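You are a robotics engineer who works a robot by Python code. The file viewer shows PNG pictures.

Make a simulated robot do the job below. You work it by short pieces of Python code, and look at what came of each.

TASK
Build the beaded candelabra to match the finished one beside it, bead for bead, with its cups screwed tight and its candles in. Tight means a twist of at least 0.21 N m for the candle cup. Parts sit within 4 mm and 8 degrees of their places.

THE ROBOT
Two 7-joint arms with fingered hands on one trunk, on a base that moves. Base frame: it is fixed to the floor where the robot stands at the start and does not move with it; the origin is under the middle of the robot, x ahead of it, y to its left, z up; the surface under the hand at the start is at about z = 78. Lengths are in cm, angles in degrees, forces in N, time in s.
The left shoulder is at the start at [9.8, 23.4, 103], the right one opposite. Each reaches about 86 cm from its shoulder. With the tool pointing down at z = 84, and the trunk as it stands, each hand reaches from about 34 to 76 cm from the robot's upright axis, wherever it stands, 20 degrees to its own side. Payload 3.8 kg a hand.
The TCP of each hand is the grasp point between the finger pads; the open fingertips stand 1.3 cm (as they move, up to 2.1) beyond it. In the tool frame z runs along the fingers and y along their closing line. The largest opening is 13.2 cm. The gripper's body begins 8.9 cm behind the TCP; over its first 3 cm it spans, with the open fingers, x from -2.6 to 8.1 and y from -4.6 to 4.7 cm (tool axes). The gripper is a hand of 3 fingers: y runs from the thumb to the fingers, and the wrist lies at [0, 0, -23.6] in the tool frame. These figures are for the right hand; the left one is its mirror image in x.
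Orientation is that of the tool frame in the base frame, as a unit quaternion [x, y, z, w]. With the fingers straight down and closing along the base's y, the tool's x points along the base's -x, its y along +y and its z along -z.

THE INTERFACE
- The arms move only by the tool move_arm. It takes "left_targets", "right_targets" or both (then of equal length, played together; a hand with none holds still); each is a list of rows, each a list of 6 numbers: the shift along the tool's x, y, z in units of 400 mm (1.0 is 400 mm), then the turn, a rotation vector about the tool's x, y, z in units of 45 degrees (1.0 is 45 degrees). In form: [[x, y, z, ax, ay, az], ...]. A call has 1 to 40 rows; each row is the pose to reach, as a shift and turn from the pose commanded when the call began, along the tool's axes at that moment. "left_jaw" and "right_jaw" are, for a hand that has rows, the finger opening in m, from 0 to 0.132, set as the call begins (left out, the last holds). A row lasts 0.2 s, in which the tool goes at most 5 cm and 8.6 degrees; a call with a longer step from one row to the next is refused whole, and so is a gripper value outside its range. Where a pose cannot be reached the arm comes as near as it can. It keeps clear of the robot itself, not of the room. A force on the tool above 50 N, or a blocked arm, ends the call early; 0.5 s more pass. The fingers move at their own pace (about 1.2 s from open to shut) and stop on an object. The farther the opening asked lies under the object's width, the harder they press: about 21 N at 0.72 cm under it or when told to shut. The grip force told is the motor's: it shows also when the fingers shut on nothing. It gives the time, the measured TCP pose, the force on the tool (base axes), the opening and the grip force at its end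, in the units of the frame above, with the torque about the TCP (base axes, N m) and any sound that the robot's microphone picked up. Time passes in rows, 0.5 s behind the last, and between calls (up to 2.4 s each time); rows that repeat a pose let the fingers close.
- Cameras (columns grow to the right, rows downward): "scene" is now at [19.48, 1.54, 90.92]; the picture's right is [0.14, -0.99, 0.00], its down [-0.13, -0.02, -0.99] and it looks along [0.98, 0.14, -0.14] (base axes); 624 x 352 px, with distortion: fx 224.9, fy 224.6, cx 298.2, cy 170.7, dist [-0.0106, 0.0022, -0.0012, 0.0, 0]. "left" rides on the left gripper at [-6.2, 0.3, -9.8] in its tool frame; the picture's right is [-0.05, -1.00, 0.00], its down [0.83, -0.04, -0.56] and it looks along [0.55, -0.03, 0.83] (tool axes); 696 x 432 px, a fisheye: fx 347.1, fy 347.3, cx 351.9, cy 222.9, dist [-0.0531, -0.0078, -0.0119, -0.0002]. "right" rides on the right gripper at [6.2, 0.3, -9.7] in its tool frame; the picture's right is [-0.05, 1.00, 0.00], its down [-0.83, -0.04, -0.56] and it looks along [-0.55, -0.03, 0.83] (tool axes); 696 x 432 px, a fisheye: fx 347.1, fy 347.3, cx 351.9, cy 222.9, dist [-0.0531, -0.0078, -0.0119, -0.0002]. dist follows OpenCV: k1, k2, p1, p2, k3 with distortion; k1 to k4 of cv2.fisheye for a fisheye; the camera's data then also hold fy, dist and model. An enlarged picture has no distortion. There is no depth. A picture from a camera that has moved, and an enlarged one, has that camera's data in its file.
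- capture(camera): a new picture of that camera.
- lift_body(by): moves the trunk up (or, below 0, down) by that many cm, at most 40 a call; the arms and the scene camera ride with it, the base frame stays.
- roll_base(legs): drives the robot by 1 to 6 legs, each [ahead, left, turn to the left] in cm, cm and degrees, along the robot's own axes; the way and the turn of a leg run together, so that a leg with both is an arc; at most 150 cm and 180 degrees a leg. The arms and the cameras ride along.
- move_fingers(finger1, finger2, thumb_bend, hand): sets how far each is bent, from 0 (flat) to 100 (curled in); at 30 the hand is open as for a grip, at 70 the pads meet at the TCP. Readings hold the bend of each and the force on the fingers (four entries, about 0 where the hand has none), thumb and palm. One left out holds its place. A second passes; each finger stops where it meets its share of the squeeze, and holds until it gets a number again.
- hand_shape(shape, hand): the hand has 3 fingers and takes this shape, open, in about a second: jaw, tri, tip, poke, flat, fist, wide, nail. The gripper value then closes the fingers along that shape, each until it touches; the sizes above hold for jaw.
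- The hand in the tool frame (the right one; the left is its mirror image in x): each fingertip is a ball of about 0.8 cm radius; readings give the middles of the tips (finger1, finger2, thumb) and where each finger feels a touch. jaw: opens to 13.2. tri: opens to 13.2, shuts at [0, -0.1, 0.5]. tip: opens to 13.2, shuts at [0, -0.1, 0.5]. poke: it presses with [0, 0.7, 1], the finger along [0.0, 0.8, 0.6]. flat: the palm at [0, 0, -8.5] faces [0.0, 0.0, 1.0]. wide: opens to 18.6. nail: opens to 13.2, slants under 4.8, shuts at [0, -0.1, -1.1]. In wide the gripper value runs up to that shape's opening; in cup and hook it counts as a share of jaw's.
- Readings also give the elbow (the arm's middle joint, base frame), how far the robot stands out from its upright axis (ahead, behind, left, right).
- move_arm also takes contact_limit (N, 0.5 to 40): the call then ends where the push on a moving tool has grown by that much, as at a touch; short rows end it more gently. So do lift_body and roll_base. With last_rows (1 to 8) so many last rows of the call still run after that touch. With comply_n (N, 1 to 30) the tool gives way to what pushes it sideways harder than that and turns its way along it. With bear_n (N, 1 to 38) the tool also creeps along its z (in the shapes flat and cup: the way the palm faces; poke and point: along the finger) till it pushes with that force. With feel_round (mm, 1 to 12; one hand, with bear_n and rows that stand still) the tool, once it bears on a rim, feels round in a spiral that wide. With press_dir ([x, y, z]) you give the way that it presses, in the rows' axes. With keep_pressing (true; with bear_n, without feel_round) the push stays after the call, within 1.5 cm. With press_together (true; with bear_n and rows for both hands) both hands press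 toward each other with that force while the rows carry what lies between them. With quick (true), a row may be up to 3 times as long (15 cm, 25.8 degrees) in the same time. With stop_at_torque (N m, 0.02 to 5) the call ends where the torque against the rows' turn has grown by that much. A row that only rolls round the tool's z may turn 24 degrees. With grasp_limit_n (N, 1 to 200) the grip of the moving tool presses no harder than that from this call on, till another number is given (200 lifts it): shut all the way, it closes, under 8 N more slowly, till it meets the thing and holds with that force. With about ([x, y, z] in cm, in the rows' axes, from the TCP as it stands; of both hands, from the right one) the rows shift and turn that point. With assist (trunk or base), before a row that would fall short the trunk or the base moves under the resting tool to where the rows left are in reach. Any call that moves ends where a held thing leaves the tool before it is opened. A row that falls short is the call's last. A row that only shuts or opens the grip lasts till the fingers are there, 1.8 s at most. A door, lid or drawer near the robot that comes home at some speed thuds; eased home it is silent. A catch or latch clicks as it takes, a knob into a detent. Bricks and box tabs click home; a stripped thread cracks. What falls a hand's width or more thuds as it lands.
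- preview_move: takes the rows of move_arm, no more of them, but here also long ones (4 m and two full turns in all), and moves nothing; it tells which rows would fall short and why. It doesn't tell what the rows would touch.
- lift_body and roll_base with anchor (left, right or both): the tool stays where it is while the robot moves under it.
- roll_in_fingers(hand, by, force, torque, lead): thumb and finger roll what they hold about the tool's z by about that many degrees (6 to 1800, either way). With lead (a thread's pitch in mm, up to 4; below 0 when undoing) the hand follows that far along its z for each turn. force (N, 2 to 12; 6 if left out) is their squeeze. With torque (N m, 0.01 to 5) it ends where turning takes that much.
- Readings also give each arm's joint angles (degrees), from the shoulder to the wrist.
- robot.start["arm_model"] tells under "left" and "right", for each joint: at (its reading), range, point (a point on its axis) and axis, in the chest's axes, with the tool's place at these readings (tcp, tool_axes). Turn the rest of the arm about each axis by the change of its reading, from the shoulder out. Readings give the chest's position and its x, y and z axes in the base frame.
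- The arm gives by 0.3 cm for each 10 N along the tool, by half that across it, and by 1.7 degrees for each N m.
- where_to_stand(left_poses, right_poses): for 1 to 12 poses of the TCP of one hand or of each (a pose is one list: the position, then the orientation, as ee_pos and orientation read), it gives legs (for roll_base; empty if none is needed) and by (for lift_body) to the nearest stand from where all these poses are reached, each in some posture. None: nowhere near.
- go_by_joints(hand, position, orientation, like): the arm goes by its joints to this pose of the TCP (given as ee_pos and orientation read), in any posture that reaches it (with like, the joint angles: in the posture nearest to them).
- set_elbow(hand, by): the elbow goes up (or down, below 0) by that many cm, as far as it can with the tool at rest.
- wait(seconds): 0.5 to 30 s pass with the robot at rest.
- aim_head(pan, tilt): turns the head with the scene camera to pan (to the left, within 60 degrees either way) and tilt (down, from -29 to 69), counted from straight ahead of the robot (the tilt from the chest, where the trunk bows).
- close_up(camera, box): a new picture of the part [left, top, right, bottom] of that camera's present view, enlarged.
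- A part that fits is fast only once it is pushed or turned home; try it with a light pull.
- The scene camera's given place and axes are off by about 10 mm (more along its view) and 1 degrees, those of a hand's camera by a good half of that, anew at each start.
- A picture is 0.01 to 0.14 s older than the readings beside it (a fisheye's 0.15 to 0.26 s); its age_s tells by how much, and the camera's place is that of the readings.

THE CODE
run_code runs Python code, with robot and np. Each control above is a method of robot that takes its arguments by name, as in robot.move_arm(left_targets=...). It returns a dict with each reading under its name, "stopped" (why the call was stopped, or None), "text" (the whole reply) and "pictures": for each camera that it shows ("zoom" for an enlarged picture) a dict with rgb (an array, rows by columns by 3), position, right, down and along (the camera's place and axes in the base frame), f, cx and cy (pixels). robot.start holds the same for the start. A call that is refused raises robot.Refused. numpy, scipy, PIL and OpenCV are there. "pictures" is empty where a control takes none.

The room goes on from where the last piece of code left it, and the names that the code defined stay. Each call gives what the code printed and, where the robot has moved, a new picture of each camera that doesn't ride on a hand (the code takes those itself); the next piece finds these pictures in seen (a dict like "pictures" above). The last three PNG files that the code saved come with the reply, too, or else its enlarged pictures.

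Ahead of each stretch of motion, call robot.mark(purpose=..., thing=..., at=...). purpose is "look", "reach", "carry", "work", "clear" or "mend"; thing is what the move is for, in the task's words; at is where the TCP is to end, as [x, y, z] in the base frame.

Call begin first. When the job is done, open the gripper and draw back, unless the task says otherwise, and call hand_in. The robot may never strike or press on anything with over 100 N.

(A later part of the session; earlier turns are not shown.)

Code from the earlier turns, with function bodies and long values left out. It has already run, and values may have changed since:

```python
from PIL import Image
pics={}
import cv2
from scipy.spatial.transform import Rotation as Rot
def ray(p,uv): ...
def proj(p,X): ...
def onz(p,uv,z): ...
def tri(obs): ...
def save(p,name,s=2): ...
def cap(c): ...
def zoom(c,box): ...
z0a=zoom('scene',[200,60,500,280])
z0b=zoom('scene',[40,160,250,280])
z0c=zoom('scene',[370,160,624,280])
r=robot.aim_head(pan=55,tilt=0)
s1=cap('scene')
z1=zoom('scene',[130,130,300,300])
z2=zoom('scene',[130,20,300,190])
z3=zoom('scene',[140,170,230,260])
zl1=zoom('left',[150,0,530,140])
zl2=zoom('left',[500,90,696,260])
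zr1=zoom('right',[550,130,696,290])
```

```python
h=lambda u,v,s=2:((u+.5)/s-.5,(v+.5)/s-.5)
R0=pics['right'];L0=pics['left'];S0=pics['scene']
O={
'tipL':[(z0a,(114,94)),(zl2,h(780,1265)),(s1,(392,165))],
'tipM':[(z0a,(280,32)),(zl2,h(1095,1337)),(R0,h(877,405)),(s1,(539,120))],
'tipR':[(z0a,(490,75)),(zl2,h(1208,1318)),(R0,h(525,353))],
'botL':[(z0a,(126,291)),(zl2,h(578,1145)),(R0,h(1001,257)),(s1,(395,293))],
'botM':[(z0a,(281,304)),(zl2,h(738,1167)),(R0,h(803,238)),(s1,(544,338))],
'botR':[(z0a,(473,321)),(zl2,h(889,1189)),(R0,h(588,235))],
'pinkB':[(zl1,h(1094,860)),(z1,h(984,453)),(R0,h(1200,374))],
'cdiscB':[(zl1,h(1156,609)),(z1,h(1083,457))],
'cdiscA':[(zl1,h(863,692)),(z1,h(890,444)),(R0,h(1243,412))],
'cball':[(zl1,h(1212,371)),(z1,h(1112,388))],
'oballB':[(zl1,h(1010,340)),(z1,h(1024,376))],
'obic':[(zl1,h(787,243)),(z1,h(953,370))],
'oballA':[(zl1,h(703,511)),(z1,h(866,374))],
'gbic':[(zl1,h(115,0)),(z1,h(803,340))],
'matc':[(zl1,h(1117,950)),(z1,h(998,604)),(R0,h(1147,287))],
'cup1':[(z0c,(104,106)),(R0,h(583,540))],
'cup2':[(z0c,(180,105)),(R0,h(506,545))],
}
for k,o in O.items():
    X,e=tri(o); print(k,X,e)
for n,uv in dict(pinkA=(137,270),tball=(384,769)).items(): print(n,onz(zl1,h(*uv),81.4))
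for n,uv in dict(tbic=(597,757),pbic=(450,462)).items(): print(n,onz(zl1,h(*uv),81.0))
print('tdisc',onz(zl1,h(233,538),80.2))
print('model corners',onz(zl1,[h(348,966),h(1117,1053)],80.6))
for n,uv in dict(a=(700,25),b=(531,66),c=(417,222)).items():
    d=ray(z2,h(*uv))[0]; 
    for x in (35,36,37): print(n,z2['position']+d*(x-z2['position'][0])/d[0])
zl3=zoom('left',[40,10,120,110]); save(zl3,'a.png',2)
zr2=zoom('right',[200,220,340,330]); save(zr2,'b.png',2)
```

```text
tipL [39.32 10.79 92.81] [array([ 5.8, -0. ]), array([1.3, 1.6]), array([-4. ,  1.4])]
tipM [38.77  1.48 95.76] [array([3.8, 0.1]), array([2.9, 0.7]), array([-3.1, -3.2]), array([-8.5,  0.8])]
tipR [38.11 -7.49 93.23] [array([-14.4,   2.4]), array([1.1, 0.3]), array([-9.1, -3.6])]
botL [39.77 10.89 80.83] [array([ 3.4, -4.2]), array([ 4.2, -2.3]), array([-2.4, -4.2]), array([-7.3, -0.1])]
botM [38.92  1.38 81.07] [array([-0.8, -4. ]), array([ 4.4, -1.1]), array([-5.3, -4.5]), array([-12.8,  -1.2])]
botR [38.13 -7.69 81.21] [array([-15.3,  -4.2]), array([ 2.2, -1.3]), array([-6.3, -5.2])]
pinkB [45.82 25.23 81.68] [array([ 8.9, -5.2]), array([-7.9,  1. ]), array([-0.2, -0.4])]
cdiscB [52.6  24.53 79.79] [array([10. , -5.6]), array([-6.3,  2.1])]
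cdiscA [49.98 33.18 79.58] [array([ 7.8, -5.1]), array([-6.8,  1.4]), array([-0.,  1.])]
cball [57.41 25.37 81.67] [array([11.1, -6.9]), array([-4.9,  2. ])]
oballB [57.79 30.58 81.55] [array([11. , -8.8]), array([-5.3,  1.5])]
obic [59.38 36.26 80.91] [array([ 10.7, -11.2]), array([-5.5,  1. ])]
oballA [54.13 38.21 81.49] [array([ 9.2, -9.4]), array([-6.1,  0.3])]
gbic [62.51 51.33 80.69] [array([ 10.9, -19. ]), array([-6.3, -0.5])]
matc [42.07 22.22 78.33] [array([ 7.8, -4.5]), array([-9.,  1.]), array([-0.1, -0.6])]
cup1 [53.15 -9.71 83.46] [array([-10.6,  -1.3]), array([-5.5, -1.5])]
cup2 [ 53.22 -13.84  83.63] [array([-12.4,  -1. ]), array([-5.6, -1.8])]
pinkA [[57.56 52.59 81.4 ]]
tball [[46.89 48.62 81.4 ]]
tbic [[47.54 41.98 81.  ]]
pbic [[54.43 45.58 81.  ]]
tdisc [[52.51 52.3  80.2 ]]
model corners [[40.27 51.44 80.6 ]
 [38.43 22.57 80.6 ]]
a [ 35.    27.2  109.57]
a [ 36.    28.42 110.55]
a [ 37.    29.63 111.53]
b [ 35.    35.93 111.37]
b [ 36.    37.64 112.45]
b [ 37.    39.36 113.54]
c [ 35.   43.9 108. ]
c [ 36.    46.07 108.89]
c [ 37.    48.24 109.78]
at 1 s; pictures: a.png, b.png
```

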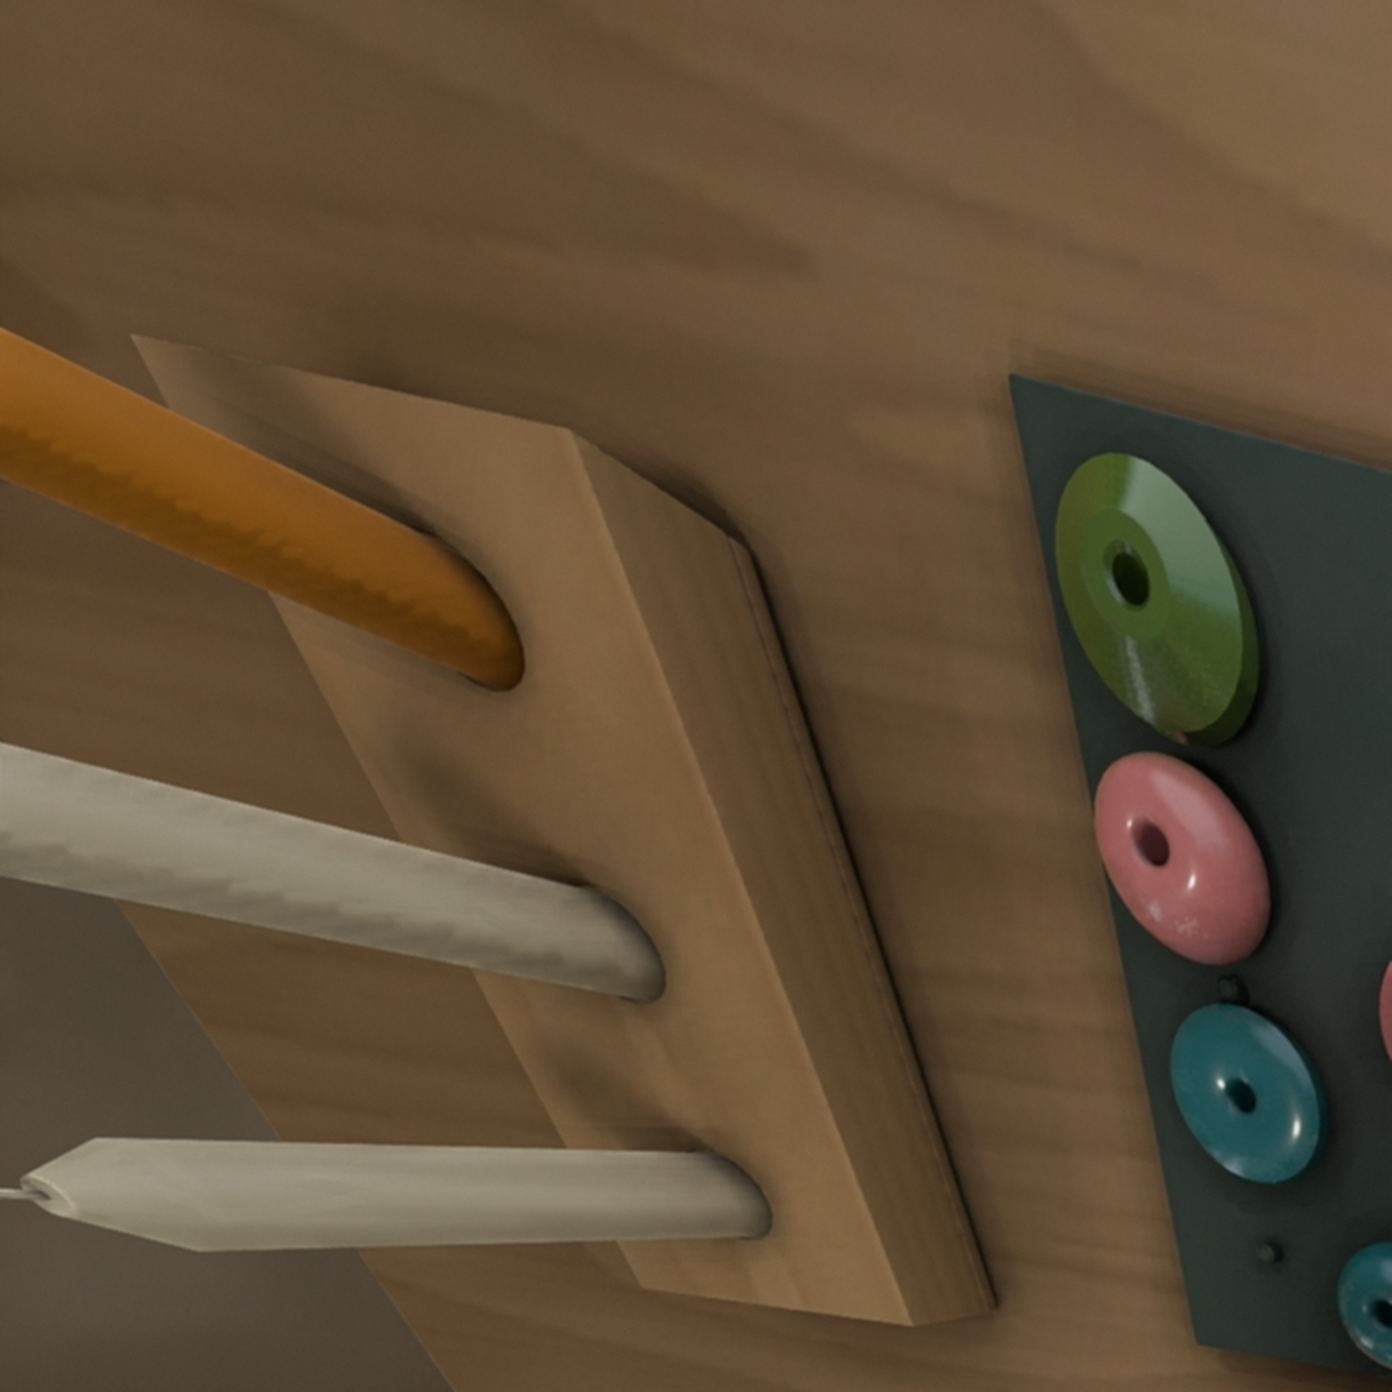

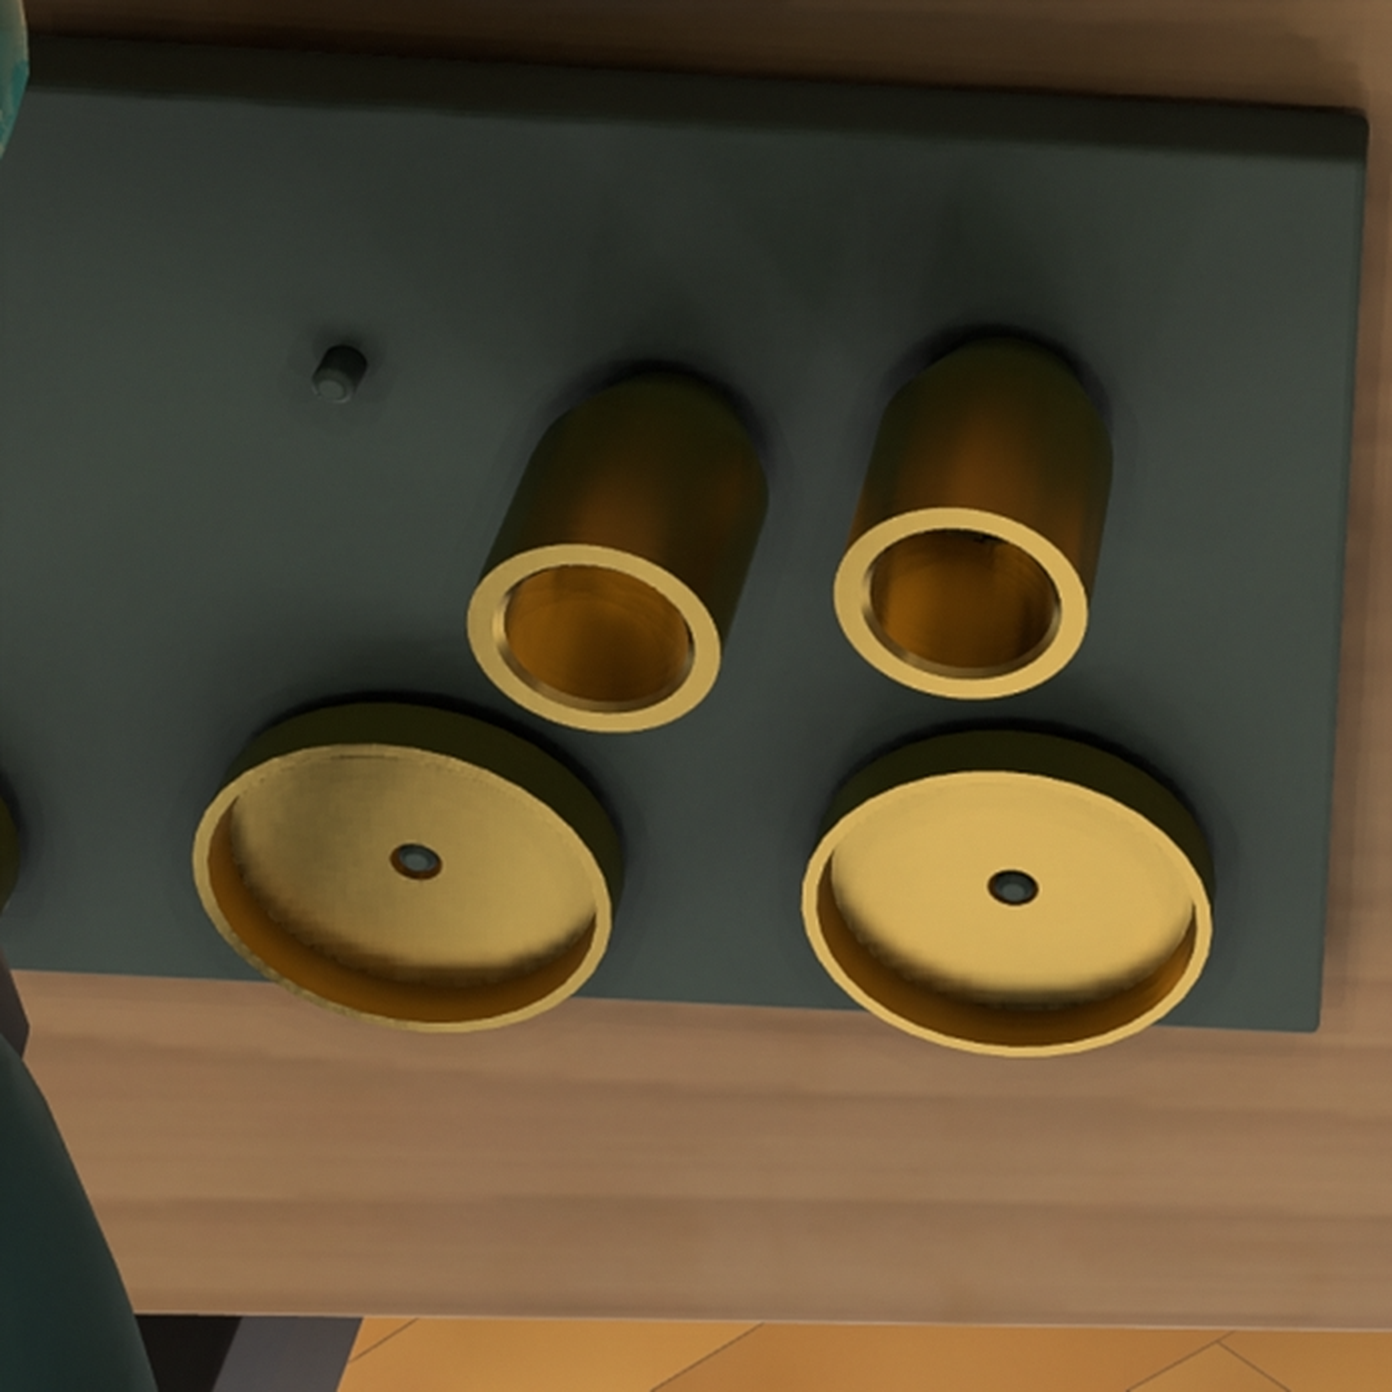

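```python
print('edge',onz(zr1,[h(10,178),h(700,197),h(1380,215)],78))
print('far edge',onz(zr1,[h(700,833),h(1230,826)],78))
print('right edge',onz(zr1,[h(10,185),h(425,810)],78))
print('L0 edge',onz(L0,[h(115,468),h(580,547),h(1200,582),h(70,230)],78))
print('candles',onz(zl3,[h(470,610),h(615,945),h(725,1195)],81))
print('pans',onz(zr2,[h(1013,887),h(415,860)],79.5),'cups',onz(zr2,[h(961,603),h(594,638)],82.3))
zl4=zoom('left',[380,230,696,432]); save(zl4,'a.png',2)
zr3=zoom('right',[250,0,450,60]); save(zr3,'b.png',2)
pv=robot.preview_move(right_targets=[[-0.3,0.3,0.2,0,0,0]])
print(pv)
```

```text
edge [[ 14.8  -39.53  78.  ]
 [ 17.45  -0.97  78.  ]
 [ 20.16  38.61  78.  ]]
far edge [[78.12 -3.81 78.  ]
 [80.88 80.05 78.  ]]
right edge [[ 15.01 -39.81  78.  ]
 [ 70.06 -44.93  78.  ]]
L0 edge [[ 23.06  88.32  78.  ]
 [ 19.72  43.6   78.  ]
 [ 15.58 -10.7   78.  ]
 [ 45.77  86.11  78.  ]]
candles [[60.74 67.63 81.  ]
 [54.91 68.34 81.  ]
 [49.1  68.98 81.  ]]
pans [[ 62.18 -10.34  79.5 ]
 [ 61.19 -18.57  79.5 ]] cups [[ 54.46  -9.49  82.3 ]
 [ 54.77 -13.94  82.3 ]]
{'stopped': None, 'text': 'every row is in reach\nright fingertips at the last pose, as now bent (base frame): [[47.9, 17.2, 91.1], [50.3, 17.2, 91.1], [49.1, 2.3, 91.2]]', 'every row is in reach': '', 'right fingertips at the last pose, as now bent (base frame)': [[47.9, 17.2, 91.1], [50.3, 17.2, 91.1], [49.1, 2.3, 91.2]], 'pictures': {}}
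at 1 s; pictures: scene, a.png, b.png
```

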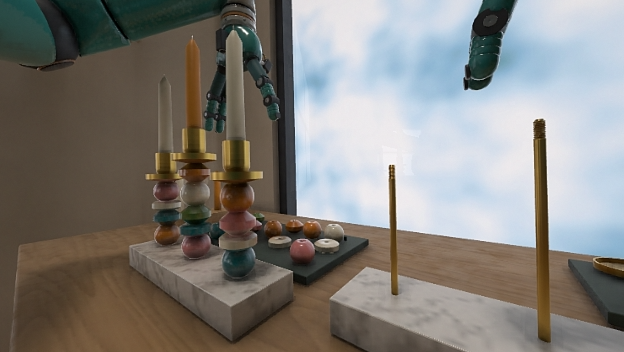

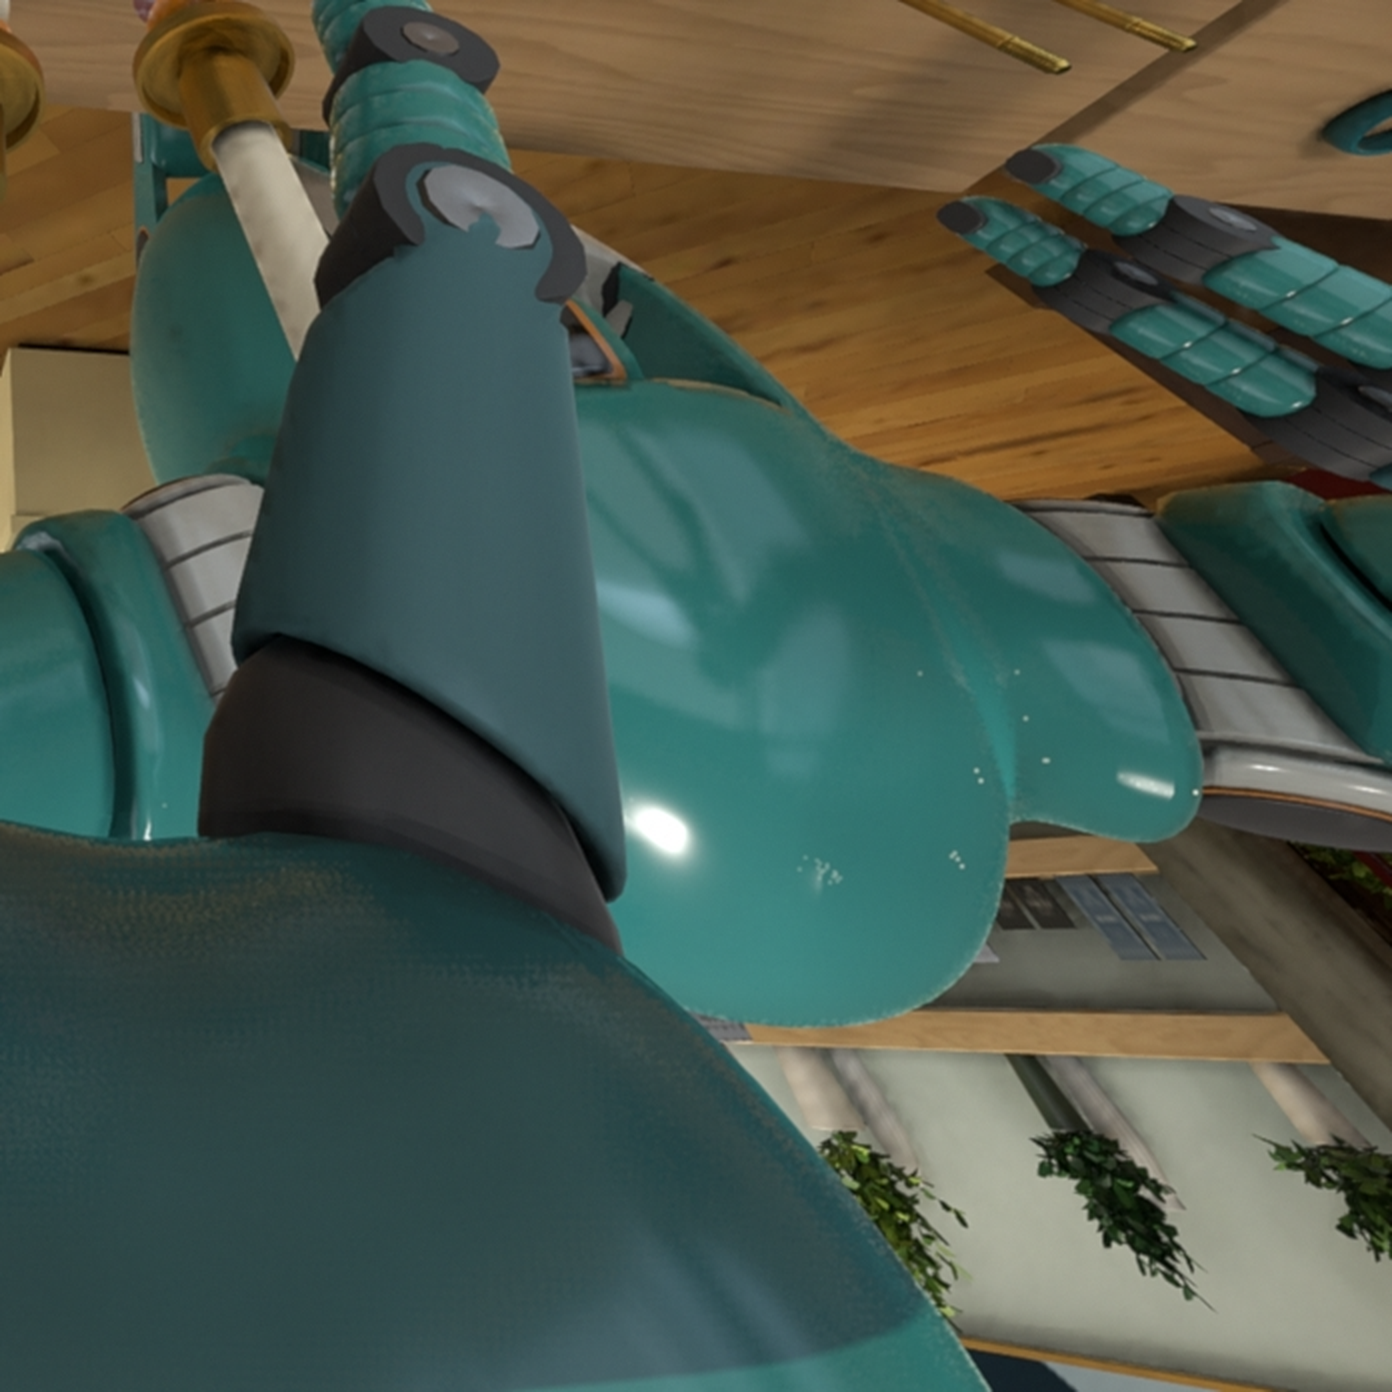

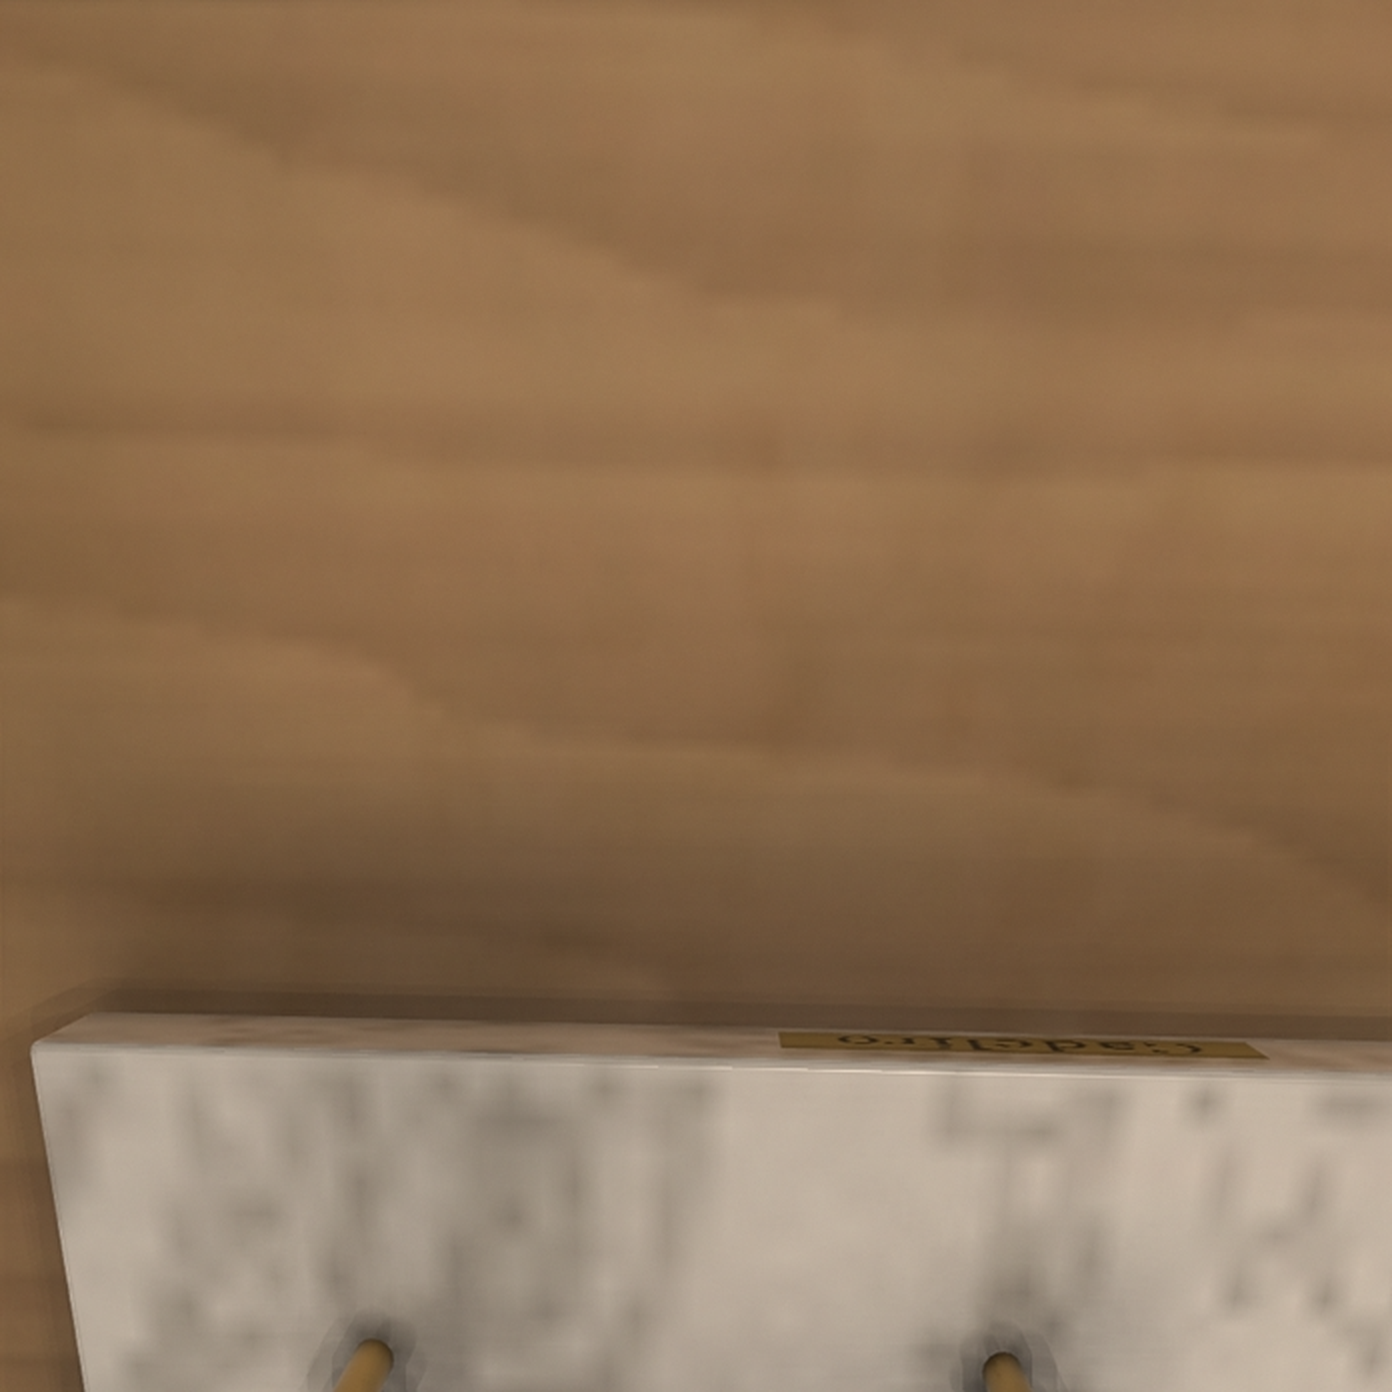

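```python
import pickle
SHOTS=[]   # (cam, picture, tcp pos, tcp quat)
def log(cam,p,r,tag=''):
    if cam in('left','right'): SHOTS.append(dict(cam=cam,p=p,pos=np.array(r[cam+'_ee_pos']),q=np.array(r[cam+'_orientation']),tag=tag))
    else: SHOTS.append(dict(cam=cam,p=p,tag=tag))
st=robot.start
for n,p in dict(L0=L0,zl1=zl1,zl2=zl2,zl3=zl3).items(): log('left',p,st,n)
for n,p in dict(R0=R0,zr1=zr1,zr2=zr2,zr3=zr3).items(): log('right',p,st,n)
for n,p in dict(S0=S0,z0a=z0a,z0b=z0b,z0c=z0c,s1=s1,z1=z1,z2=z2,z3=z3).items(): log('scene',p,st,n)
# more measuring pictures from this pose, while the robot stands
for n,(c,b) in dict(zr4=('right',[230,50,560,230]),zr5=('right',[250,100,310,190]),zr6=('right',[390,110,460,215]),zl5=('left',[200,20,330,95]),zl6=('left',[350,0,510,120]),zl7=('left',[560,150,696,260])).items():
    globals()[n]=zoom(c,b); log(c,globals()[n],st,n)
for n,b in dict(z4=[360,150,420,305],z5=[500,110,580,345],z6=[205,170,275,290],z7=[165,150,225,265],z8=[140,165,195,250]).items():
    globals()[n]=zoom('scene',b); log('scene',globals()[n],st,n)
robot.mark(purpose='reach',thing='beads (trunk up to clear the finished candelabra)',at=[37.1,-2.2,114.6])
r=robot.lift_body(by=15); print(r['text'])
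L1=cap('left');R1=cap('right');log('left',L1,r,'L1');log('right',R1,r,'R1')
save(L1,'a.png');save(R1,'b.png')
```

```text
t: 3.8
left_ee_pos: [44.6, 36.67, 116.94]
left_orientation: [0.0, 1.0, -0.002, -0.003]
left_force: [1.1, -0.2, 1.1]
left_torque: [0.0, 0.02, 0.01]
left_width: 13.18
left_gripper_force: 0.1
left_shape: jaw
left_bend: [30.0, 30.0, 30.0]
left_finger forces: [0.0, 0.0, 0.0, 0.0, 0.1, 0.0]
left_fingertips: [[-1.22, 7.43, 0.53], [1.23, 7.39, 0.53], [-0.04, -7.5, 0.4]]
left_joint angles: [93.7, 80.9, -51.9, 88.8, -76.3, 115.1, -55.6]
left_elbow: [21.11, 49.32, 127.48]
right_ee_pos: [37.19, -2.33, 114.49]
right_orientation: [0.001, 1.0, -0.002, -0.002]
right_force: [0.2, -0.4, 0.4]
right_torque: [-0.03, 0.03, 0.05]
right_width: 13.19
right_gripper_force: 0.0
right_shape: jaw
right_bend: [30.0, 30.0, 30.0]
right_finger forces: [0.0, 0.0, 0.1, 0.0, 0.0, 0.1]
right_fingertips: [[1.19, 7.38, 0.47], [-1.17, 7.42, 0.54], [0.04, -7.54, 0.53]]
right_joint angles: [102.8, 36.7, -48.9, 100.5, 104.4, -113.6, 0.5]
right_elbow: [34.23, -29.21, 125.68]
trunk travel left (down, up): [-47.5, 0.7]
robot x, y, heading: [-0.0, -0.01, 0.0]
stands out: [53.5, 28.0, 56.1, 35.7]
chest position: [-1.03, 0.03, 117.78]
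chest axes: [[0.9873, -0.0001, -0.159], [0.0, 1.0, -0.0002], [0.159, 0.0002, 0.9873]]
head pan, tilt: [34.4, -0.1]
at 4 s; pictures: scene, a.png, b.png
```

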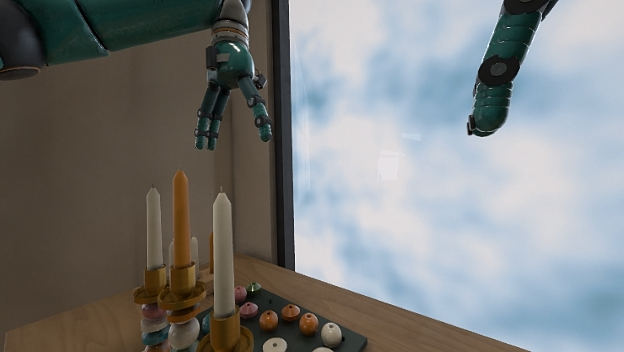

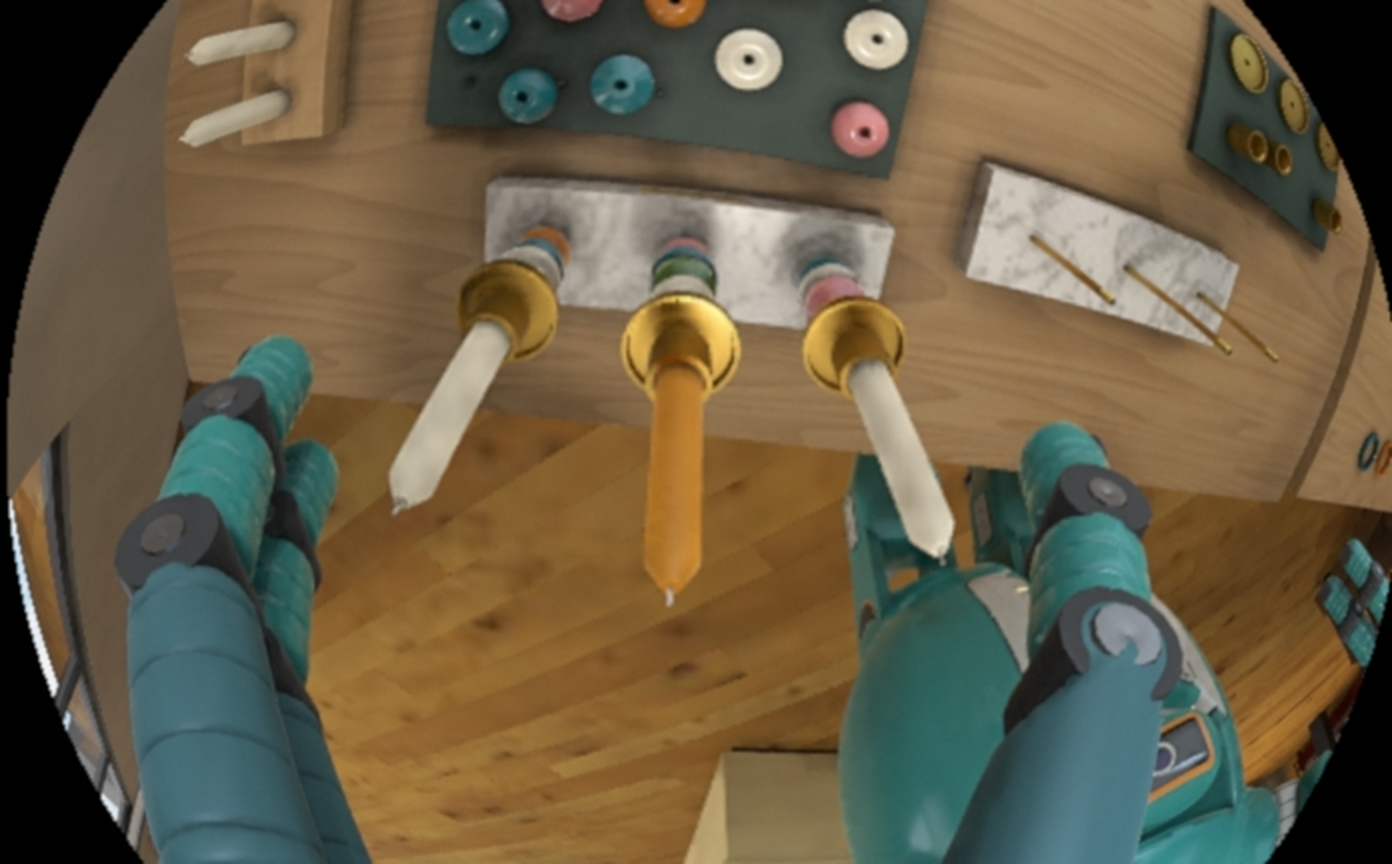

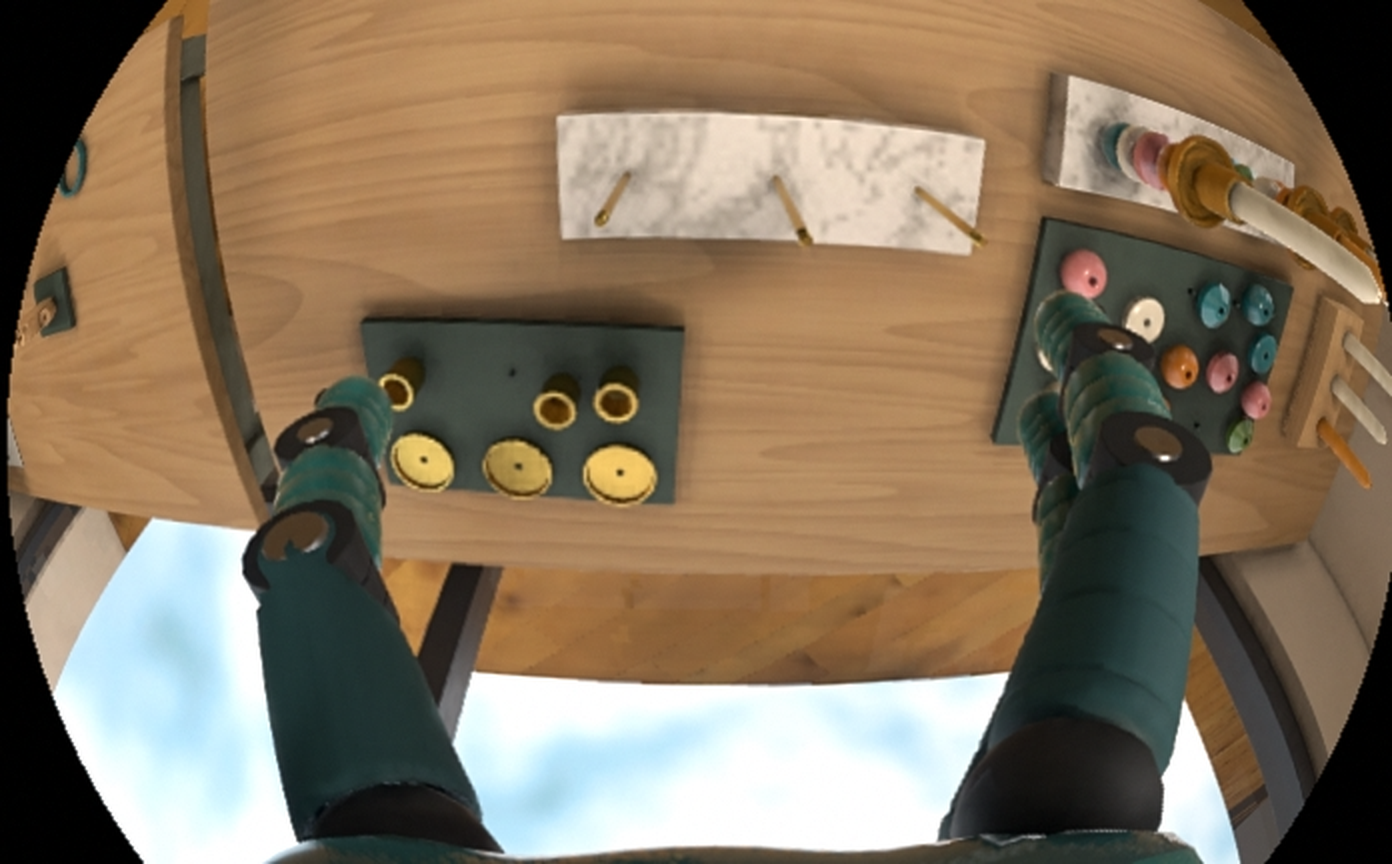

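```python
r1=r
zr7=zoom('right',[600,100,696,250]); log('right',zr7,r1,'zr7'); save(zr7,'a.png',2)
zl8=zoom('left',[400,210,640,400]); log('left',zl8,r1,'zl8'); save(zl8,'b.png',2)
zl9=zoom('left',[440,220,520,300]); log('left',zl9,r1,'zl9'); save(zl9,'c.png',2)
for z in (zr7,zl8,zl9): print({k:(v if k!='rgb' else v.shape) for k,v in z.items()})
def qvert(yaw=0,tilt=0):
    # tool down; yaw = direction in which the fingers point when tilted; camera side (right hand: +x) is the lower side
    R=Rot.from_euler('z',yaw,degrees=True)*Rot.from_euler('y',-tilt,degrees=True)*Rot.from_quat([0,1,0,0])
    return R
print(qvert(0,30).as_matrix())
for P in ([62.5,51.3,80],[46.9,48.6,80]):
    w=robot.where_to_stand(right_poses=[P+list(qvert(60,20).as_quat()),[39.5,10.8,96]+list(qvert(0,20).as_quat())]); print(w['text'])
```

```text
{'position': array([ 31.03,  -1.81, 124.21]), 'right': array([ 0.05,  1.  , -0.  ]), 'down': array([ 0.83, -0.04,  0.55]), 'along': array([ 0.55, -0.03, -0.83]), 'f': 302.7, 'cx': 46.8, 'cy': 649.0, 'age_s': 0.214, 'rgb': (696, 696, 3)}
{'position': array([ 51.22,  37.07, 126.65]), 'right': array([ 0.05, -1.  ,  0.  ]), 'down': array([-0.83, -0.04,  0.56]), 'along': array([-0.56, -0.03, -0.83]), 'f': 492.1, 'cx': -68.9, 'cy': 126.2, 'age_s': 0.234, 'rgb': (696, 696, 3)}
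{'position': array([ 51.22,  37.07, 126.65]), 'right': array([ 0.05, -1.  ,  0.  ]), 'down': array([-0.83, -0.04,  0.56]), 'along': array([-0.56, -0.03, -0.83]), 'f': 2430.3, 'cx': -633.1, 'cy': 54.7, 'age_s': 0.234, 'rgb': (696, 696, 3)}
[[-0.87  0.    0.5 ]
 [ 0.    1.    0.  ]
 [-0.5   0.   -0.87]]
legs: [[7.5, 52.5, 0.0]]
by: -10.0
legs: [[7.5, 22.5, 0.0]]
by: -10.0
at 4 s; pictures: scene, a.png, b.png, c.png
```

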